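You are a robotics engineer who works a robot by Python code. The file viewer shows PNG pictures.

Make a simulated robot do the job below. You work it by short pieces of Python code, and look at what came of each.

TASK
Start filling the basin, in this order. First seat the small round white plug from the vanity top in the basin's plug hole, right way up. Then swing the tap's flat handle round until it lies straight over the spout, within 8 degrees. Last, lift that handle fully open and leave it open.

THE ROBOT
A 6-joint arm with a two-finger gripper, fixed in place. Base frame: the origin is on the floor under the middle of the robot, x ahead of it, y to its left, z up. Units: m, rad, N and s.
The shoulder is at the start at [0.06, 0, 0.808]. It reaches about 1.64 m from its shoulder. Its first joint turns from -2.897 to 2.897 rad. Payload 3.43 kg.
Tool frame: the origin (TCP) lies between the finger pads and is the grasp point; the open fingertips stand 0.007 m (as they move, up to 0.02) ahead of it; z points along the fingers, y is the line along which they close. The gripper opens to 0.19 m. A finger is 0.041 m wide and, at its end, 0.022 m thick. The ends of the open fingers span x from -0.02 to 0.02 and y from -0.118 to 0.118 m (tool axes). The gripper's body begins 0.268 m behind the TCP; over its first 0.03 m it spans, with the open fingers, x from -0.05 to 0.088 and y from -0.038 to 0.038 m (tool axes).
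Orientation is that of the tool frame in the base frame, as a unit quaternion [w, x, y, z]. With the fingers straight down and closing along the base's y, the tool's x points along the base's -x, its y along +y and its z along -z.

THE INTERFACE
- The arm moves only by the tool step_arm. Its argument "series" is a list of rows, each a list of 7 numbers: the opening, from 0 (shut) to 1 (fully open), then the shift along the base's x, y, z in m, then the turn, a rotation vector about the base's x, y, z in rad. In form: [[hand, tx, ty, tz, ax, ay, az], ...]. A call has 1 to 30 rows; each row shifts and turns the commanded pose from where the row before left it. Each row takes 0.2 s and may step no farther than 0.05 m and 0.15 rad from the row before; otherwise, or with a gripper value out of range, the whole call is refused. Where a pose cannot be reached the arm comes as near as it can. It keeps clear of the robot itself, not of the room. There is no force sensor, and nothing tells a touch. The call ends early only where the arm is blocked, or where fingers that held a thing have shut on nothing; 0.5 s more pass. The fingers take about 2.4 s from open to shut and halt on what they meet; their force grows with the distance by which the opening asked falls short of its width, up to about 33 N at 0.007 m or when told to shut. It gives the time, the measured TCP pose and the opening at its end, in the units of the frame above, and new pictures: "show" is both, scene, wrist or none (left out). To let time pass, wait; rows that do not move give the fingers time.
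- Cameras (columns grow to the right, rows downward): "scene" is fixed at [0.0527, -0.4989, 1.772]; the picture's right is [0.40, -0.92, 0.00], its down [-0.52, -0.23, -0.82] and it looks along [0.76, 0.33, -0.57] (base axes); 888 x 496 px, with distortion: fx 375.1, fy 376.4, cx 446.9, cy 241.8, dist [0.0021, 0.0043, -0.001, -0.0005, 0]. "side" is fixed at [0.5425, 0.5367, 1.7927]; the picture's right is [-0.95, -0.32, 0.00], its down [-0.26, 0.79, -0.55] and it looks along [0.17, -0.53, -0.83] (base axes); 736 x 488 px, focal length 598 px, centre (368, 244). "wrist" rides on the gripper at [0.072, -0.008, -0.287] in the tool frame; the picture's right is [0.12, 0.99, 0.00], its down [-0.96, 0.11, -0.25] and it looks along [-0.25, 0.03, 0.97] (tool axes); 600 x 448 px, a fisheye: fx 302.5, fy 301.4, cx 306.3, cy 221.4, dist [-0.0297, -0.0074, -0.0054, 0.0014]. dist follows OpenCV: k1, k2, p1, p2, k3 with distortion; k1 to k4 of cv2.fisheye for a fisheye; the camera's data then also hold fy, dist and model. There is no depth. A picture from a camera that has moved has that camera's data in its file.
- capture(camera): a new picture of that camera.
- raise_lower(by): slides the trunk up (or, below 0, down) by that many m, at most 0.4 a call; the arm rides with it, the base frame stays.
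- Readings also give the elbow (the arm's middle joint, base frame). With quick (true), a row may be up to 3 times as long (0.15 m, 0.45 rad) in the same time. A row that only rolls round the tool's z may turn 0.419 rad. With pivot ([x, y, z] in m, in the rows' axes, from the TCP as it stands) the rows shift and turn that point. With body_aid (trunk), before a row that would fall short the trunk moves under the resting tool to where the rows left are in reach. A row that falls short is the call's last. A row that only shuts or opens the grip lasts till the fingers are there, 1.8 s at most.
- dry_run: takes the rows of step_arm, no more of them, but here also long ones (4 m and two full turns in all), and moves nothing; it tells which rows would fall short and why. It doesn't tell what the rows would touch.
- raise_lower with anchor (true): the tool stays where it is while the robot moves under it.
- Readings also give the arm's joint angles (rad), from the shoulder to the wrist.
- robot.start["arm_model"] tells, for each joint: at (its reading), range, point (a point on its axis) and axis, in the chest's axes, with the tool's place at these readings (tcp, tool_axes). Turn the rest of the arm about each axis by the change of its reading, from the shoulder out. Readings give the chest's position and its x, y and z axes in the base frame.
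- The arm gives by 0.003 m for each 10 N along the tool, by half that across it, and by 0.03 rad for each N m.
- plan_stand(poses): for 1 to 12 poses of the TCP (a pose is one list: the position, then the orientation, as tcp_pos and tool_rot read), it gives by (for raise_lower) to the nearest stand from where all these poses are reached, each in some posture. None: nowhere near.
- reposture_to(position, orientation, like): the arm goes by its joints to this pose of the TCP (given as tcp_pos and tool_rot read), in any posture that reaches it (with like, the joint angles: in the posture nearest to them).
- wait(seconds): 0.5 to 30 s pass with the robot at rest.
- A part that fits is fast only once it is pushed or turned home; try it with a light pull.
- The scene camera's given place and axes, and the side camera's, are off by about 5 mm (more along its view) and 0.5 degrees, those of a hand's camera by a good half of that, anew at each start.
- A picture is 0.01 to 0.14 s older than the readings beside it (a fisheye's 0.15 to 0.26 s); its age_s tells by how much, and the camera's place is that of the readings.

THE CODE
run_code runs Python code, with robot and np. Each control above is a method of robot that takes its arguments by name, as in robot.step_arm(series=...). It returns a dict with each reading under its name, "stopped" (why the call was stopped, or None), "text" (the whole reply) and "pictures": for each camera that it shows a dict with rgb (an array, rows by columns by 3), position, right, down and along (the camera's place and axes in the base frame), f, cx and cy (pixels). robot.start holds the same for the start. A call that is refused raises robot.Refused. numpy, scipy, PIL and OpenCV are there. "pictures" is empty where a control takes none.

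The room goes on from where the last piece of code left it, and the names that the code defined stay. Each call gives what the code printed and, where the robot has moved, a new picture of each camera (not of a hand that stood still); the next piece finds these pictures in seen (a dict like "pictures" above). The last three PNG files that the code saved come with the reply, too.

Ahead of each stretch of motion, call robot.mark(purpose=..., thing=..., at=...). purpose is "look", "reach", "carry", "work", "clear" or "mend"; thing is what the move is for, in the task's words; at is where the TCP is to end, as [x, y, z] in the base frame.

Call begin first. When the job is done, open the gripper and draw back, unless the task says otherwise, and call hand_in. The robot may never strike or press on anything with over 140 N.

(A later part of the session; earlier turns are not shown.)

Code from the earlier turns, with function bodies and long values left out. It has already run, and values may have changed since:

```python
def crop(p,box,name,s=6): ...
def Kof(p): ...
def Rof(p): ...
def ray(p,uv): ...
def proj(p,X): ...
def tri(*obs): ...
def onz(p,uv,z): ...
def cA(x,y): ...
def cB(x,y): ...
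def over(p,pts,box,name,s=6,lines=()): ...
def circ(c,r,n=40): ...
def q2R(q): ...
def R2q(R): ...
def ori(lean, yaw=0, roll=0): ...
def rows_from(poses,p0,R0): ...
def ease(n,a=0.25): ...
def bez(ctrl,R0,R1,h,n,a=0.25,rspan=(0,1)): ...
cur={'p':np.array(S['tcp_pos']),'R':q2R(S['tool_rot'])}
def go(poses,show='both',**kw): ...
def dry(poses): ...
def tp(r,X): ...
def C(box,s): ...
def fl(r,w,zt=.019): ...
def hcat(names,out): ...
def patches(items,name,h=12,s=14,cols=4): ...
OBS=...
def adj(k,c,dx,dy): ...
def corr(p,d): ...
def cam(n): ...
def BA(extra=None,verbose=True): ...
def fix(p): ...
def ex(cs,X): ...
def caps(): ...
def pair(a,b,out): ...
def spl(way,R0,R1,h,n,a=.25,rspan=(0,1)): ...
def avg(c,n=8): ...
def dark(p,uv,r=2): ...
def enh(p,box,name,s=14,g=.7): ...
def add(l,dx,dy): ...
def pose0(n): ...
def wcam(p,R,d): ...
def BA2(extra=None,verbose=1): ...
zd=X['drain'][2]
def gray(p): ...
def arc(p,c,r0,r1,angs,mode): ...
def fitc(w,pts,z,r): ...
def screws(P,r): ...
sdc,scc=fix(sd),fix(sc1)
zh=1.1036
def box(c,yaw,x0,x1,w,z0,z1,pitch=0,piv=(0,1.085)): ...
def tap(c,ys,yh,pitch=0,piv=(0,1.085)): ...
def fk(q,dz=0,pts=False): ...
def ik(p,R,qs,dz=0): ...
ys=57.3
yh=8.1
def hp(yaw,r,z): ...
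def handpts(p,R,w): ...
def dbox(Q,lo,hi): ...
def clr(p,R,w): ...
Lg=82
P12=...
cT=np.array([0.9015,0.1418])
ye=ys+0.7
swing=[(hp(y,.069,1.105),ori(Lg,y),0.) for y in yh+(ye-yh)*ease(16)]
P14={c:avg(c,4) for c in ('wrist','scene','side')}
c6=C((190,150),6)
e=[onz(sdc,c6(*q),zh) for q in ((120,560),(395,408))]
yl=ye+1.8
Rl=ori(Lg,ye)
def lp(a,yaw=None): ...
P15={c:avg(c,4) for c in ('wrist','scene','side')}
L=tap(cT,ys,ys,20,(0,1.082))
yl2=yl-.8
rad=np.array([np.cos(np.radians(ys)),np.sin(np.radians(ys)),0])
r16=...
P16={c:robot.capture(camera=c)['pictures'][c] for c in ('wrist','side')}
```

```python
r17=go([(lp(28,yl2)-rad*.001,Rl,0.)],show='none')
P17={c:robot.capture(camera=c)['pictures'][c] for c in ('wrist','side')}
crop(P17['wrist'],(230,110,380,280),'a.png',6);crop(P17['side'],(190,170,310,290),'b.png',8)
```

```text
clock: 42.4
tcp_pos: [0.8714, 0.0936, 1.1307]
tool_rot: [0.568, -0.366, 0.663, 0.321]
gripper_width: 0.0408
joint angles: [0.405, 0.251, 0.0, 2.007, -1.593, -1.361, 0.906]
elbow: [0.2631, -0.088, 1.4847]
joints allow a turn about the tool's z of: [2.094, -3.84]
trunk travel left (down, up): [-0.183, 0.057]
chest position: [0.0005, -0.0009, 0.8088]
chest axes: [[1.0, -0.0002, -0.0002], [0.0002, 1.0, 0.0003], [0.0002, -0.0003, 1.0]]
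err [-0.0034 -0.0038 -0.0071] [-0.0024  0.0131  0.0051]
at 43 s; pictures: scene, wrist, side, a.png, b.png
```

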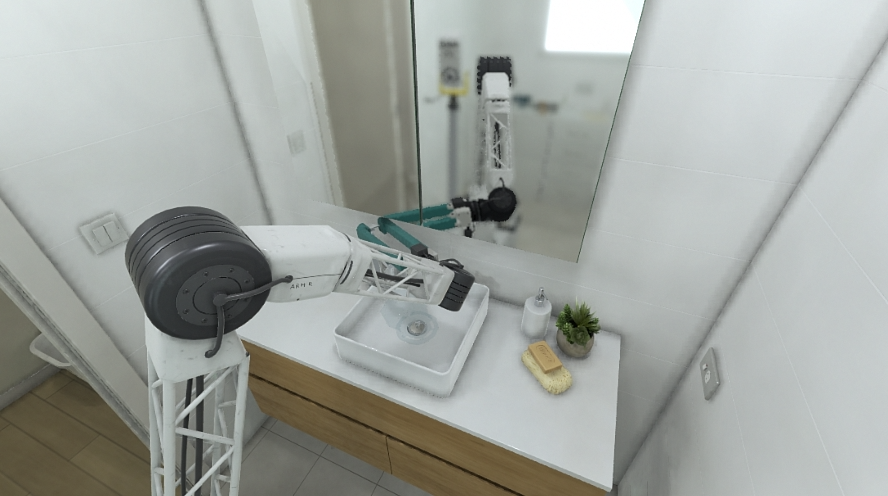

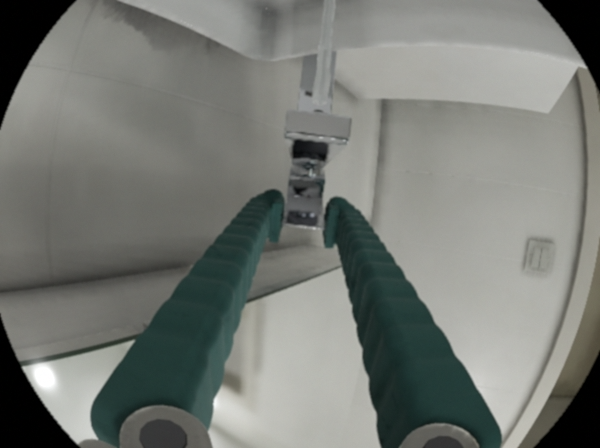

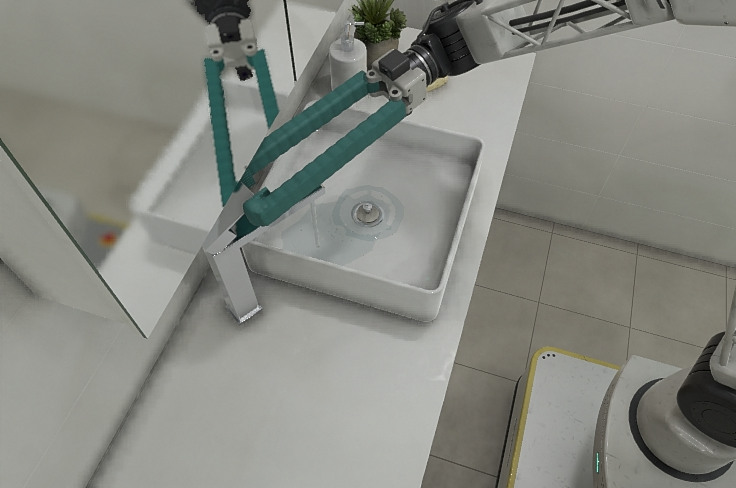

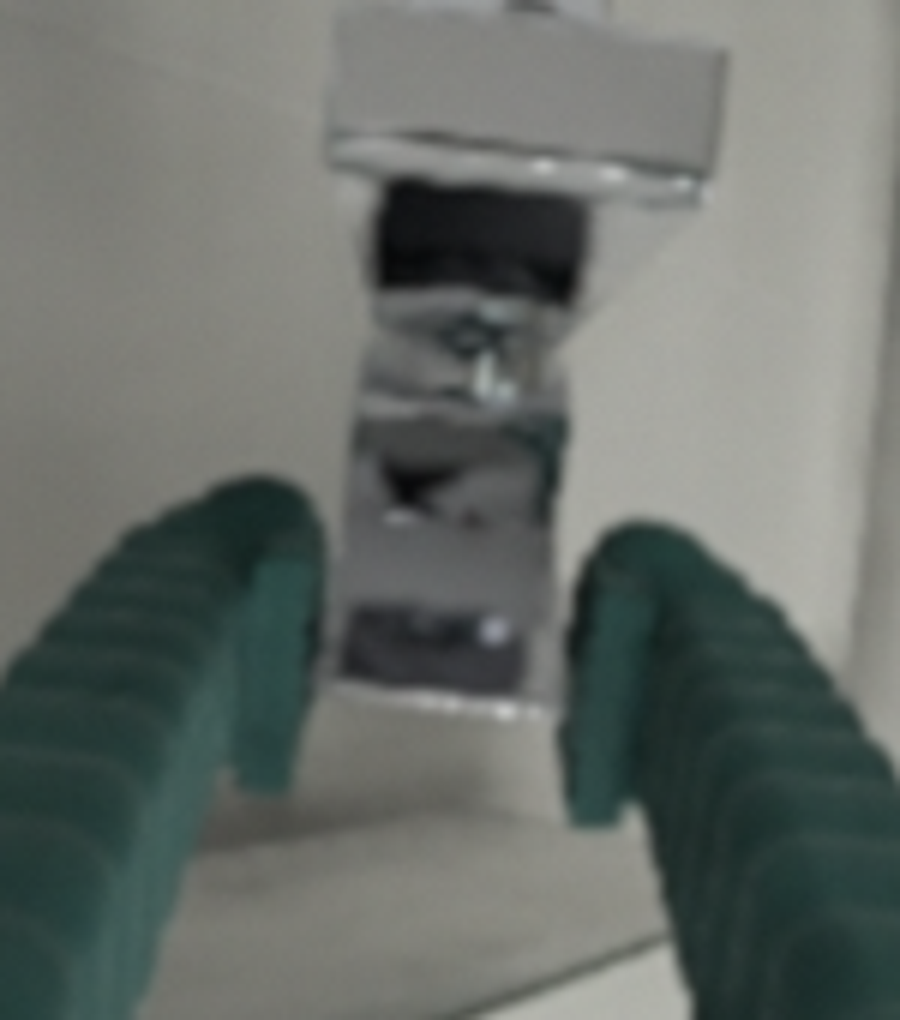

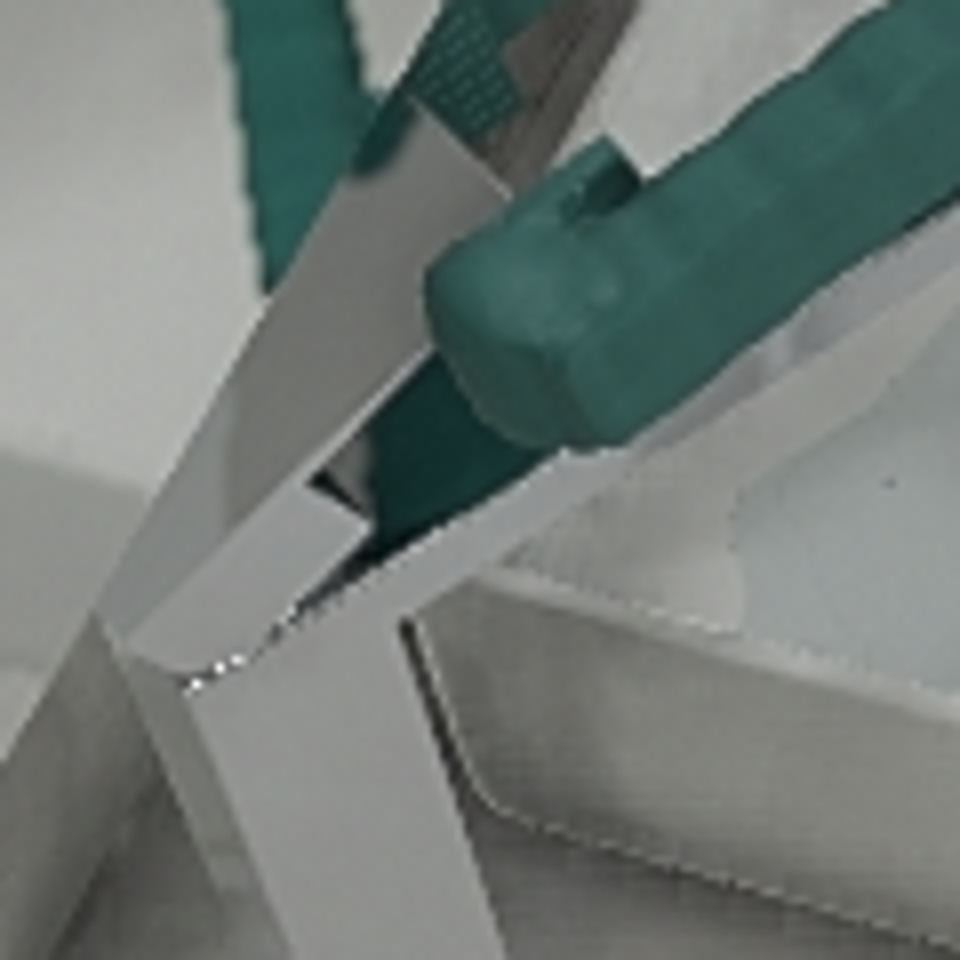

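```python
pr=np.array([0.8723,0.0940,1.1322]);endp=np.array([0.735,-0.03,1.145])
robot.mark(purpose="clear",thing="tap's flat handle",at=endp.tolist())
back=bez([pr,pr-rad*.09,endp],Rl,Rl,0.42,10,a=.3)
back=[(p,R,h if i<4 else 1.0) for i,(p,R,h) in enumerate(back)]
r18=go([(pr,Rl,0.),(pr,Rl,0.42)]+back,show='none')
P18=caps()
```

```text
clock: 46.5
tcp_pos: [0.7354, -0.0305, 1.1453]
tool_rot: [0.573, -0.366, 0.663, 0.315]
gripper_width: 0.19
joint angles: [0.691, 0.171, 0.0, 2.096, -1.765, -1.576, 0.864]
elbow: [0.191, -0.1072, 1.4961]
joints allow a turn about the tool's z of: [2.094, -3.84]
trunk travel left (down, up): [-0.183, 0.057]
chest position: [0.0004, -0.0007, 0.8089]
chest axes: [[1.0, 0.0, 0.0], [0.0, 1.0, 0.0], [0.0, 0.0, 1.0]]
err [ 0.0004 -0.0005  0.0003] [-0.0066  0.0021 -0.005 ]
at 47 s; pictures: scene, wrist, side
```

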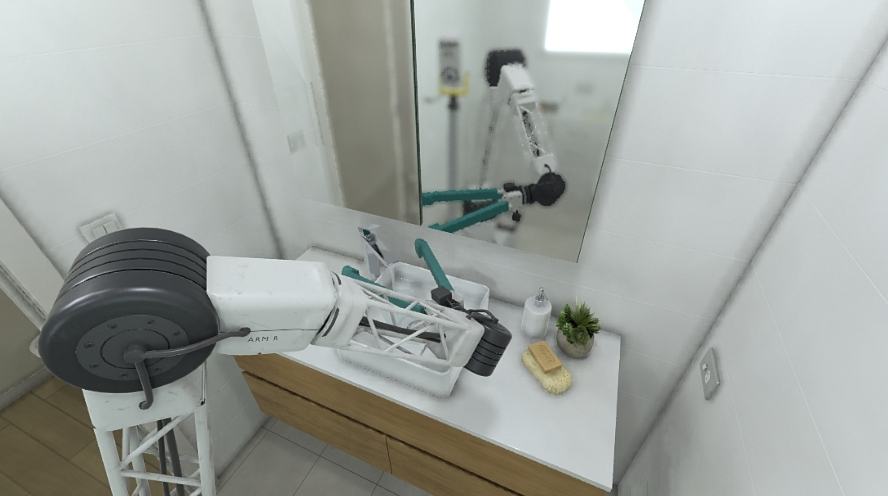

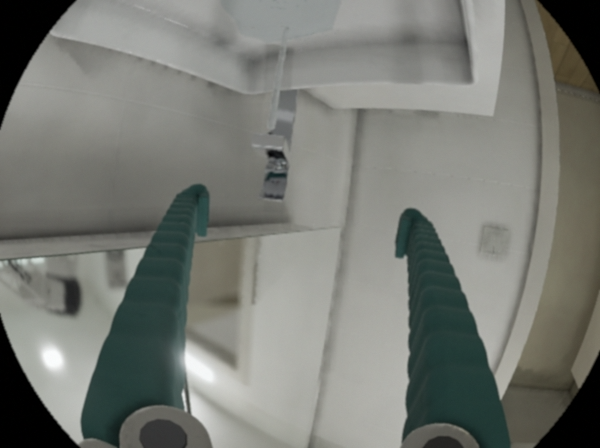

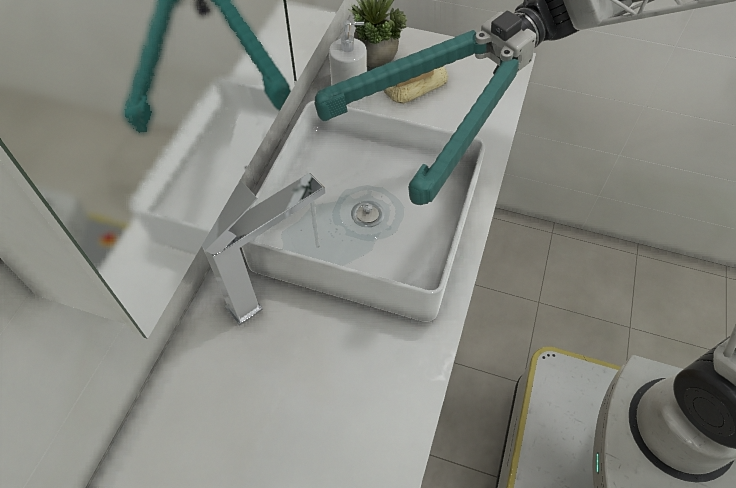

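```python
L=tap(cT,ys,ys,22,(0,1.082))
pair((fix(P17['side']),[],(195,170,285,270),9,L[7:8]),(fix(P18['side']),[],(195,170,285,270),9,L[7:8]),'a.png')
pair((fix(P18['wrist']),[],(235,120,315,215),9,L[6:8]),(fix(P18['scene']),[],(345,212,405,275),14,L[6:8]),'b.png')
crop(P18['side'],(195,160,415,270),'c.png',6)
```

```text
at 47 s; pictures: a.png, b.png, c.png
```

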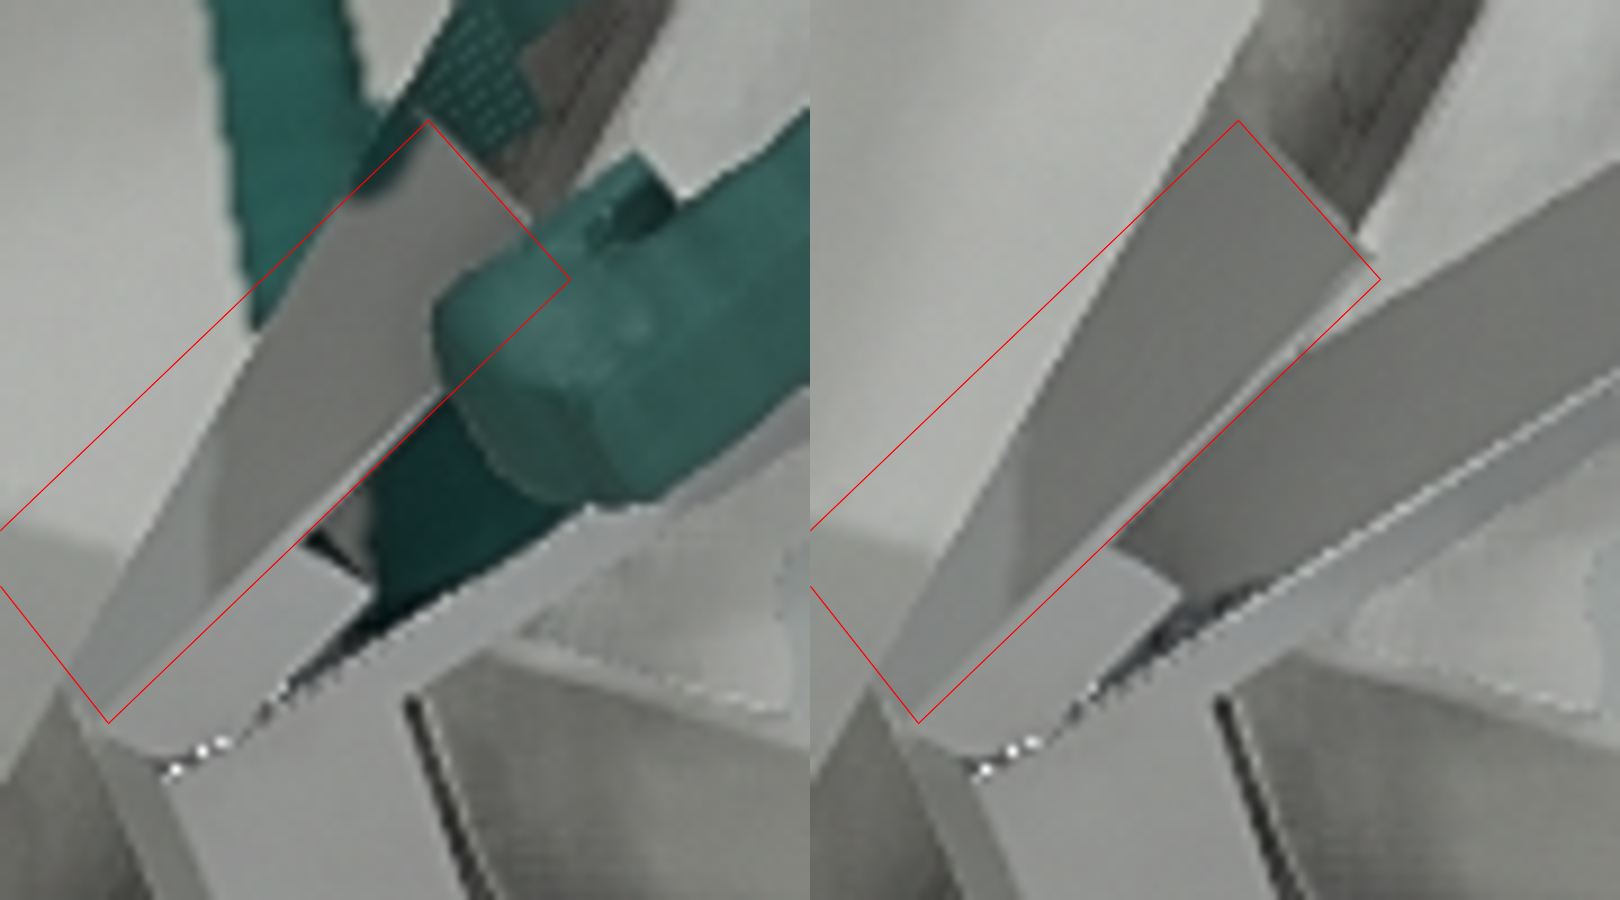

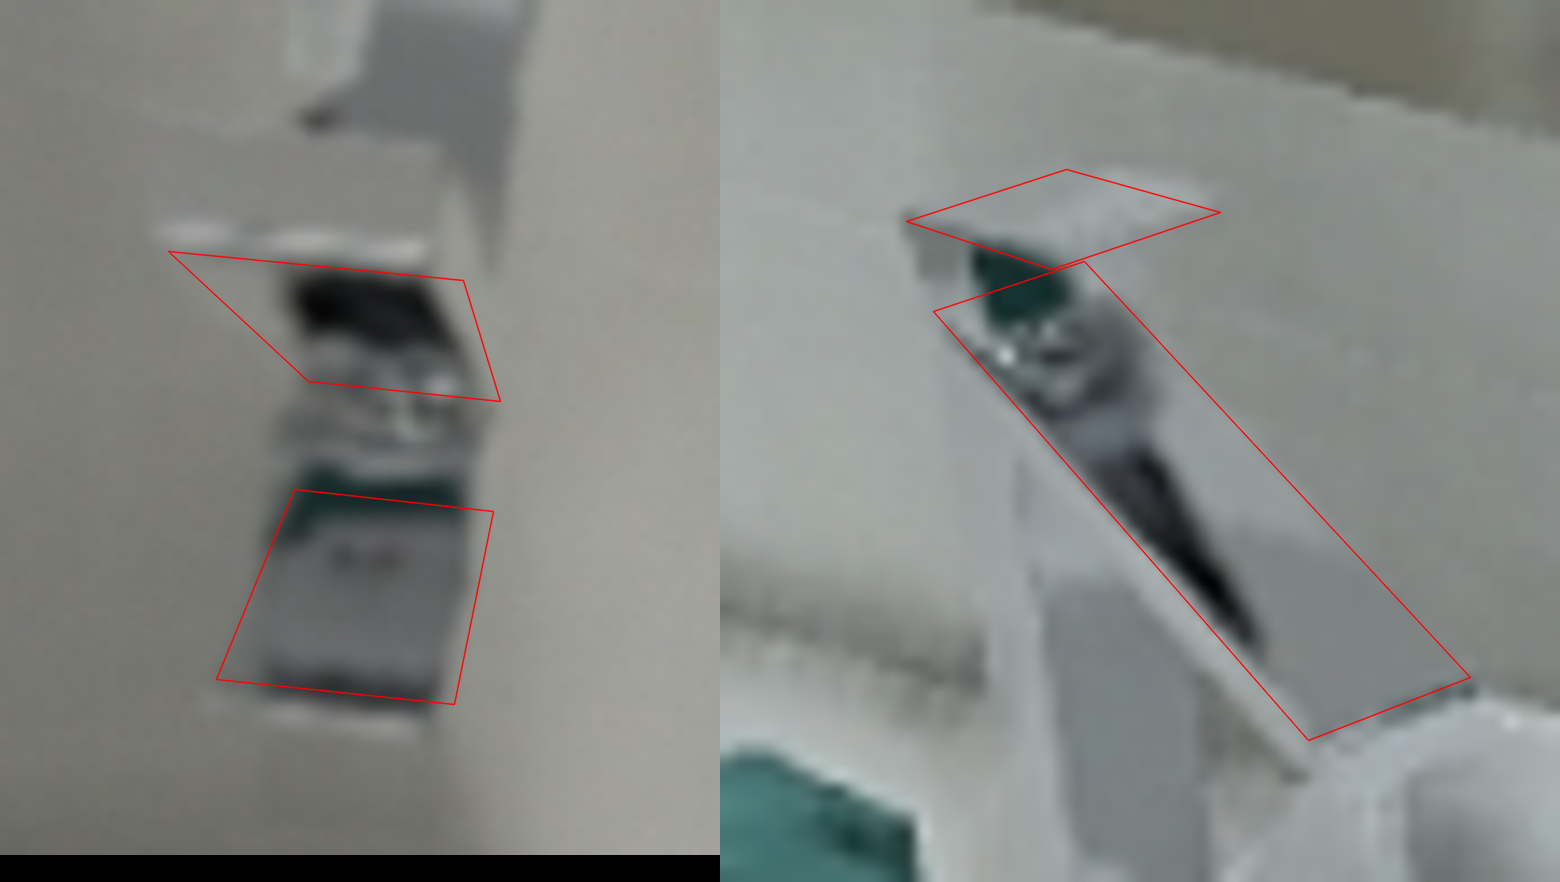

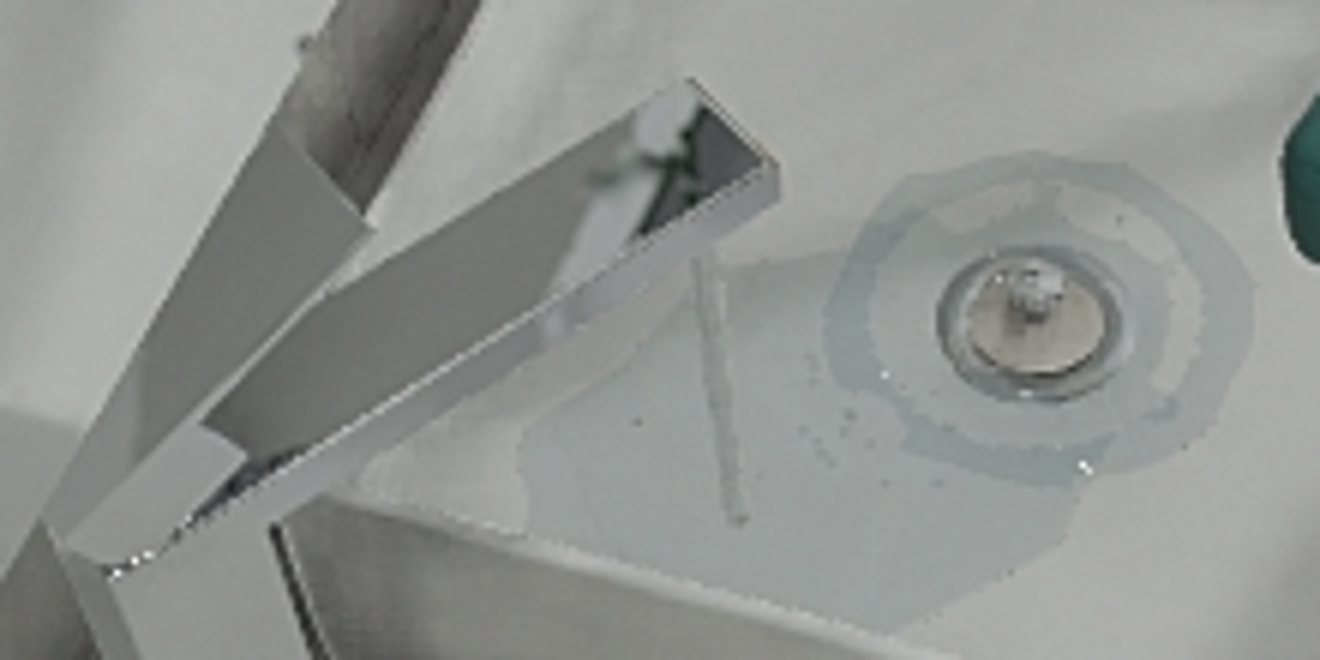

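```python
sN=robot.capture(camera='side')['pictures']['side']
dS=onz(sdc,OBS['drain']['sd0'],zd);dC=onz(scc,OBS['drain']['sc0'],zd)
pair((fix(P14['side']),[dS+[0,0,.0196]],(345,192,390,234),18,[circ(dS+[0,0,.001],.0212)]),(fix(P12['scene']),[dC+[0,0,.0196]],(402,313,432,341),27,[circ(dC+[0,0,.001],.0212)]),'a.png')
pair((P16['side'],[],(270,150,450,290),5,[]),(sN,[],(270,150,450,290),5,[]),'b.png')
```

```text
at 50 s; pictures: a.png, b.png
```

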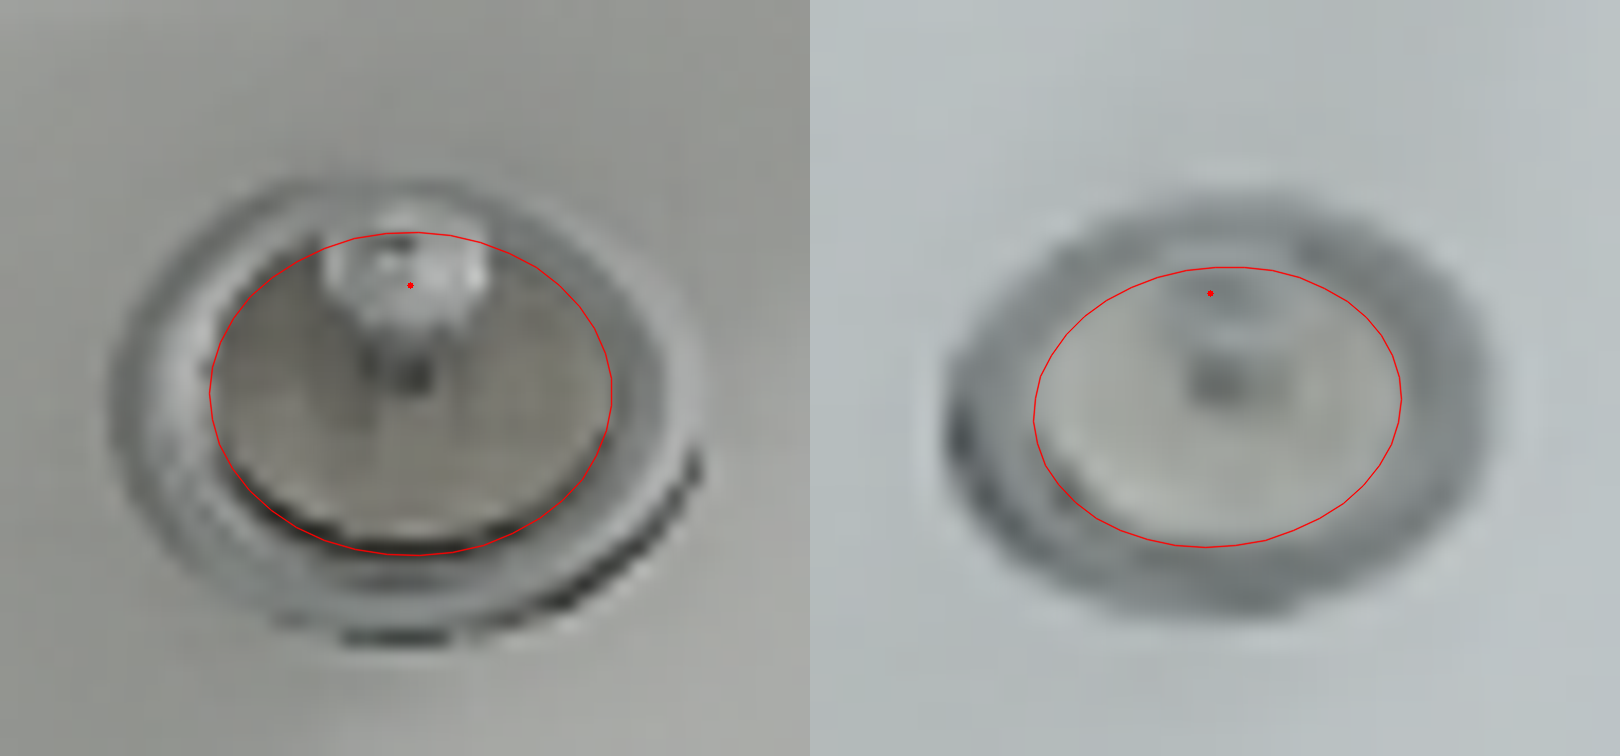

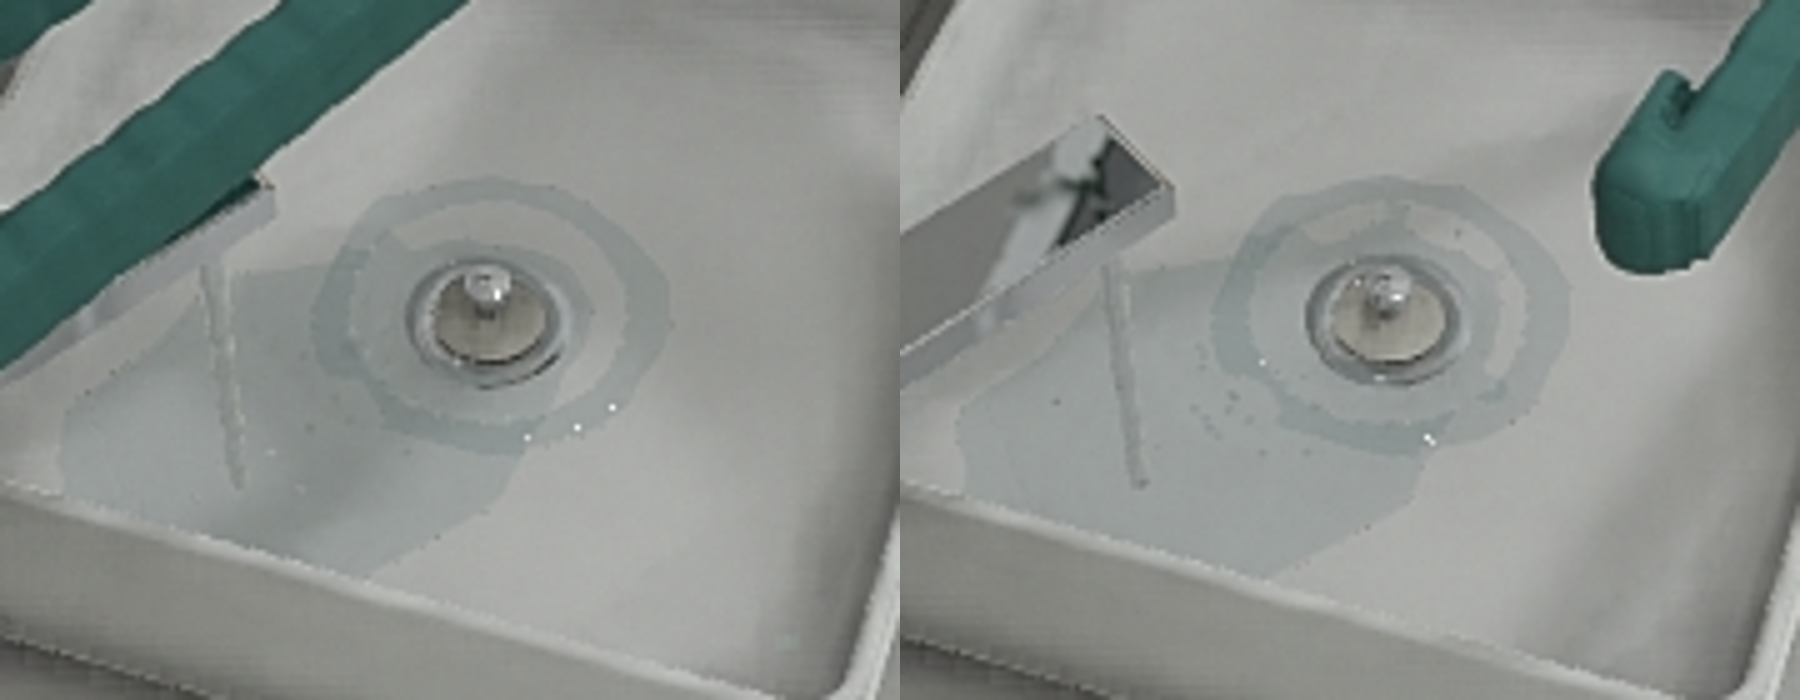

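Request:
hand_in()

```text
Handed in.
```

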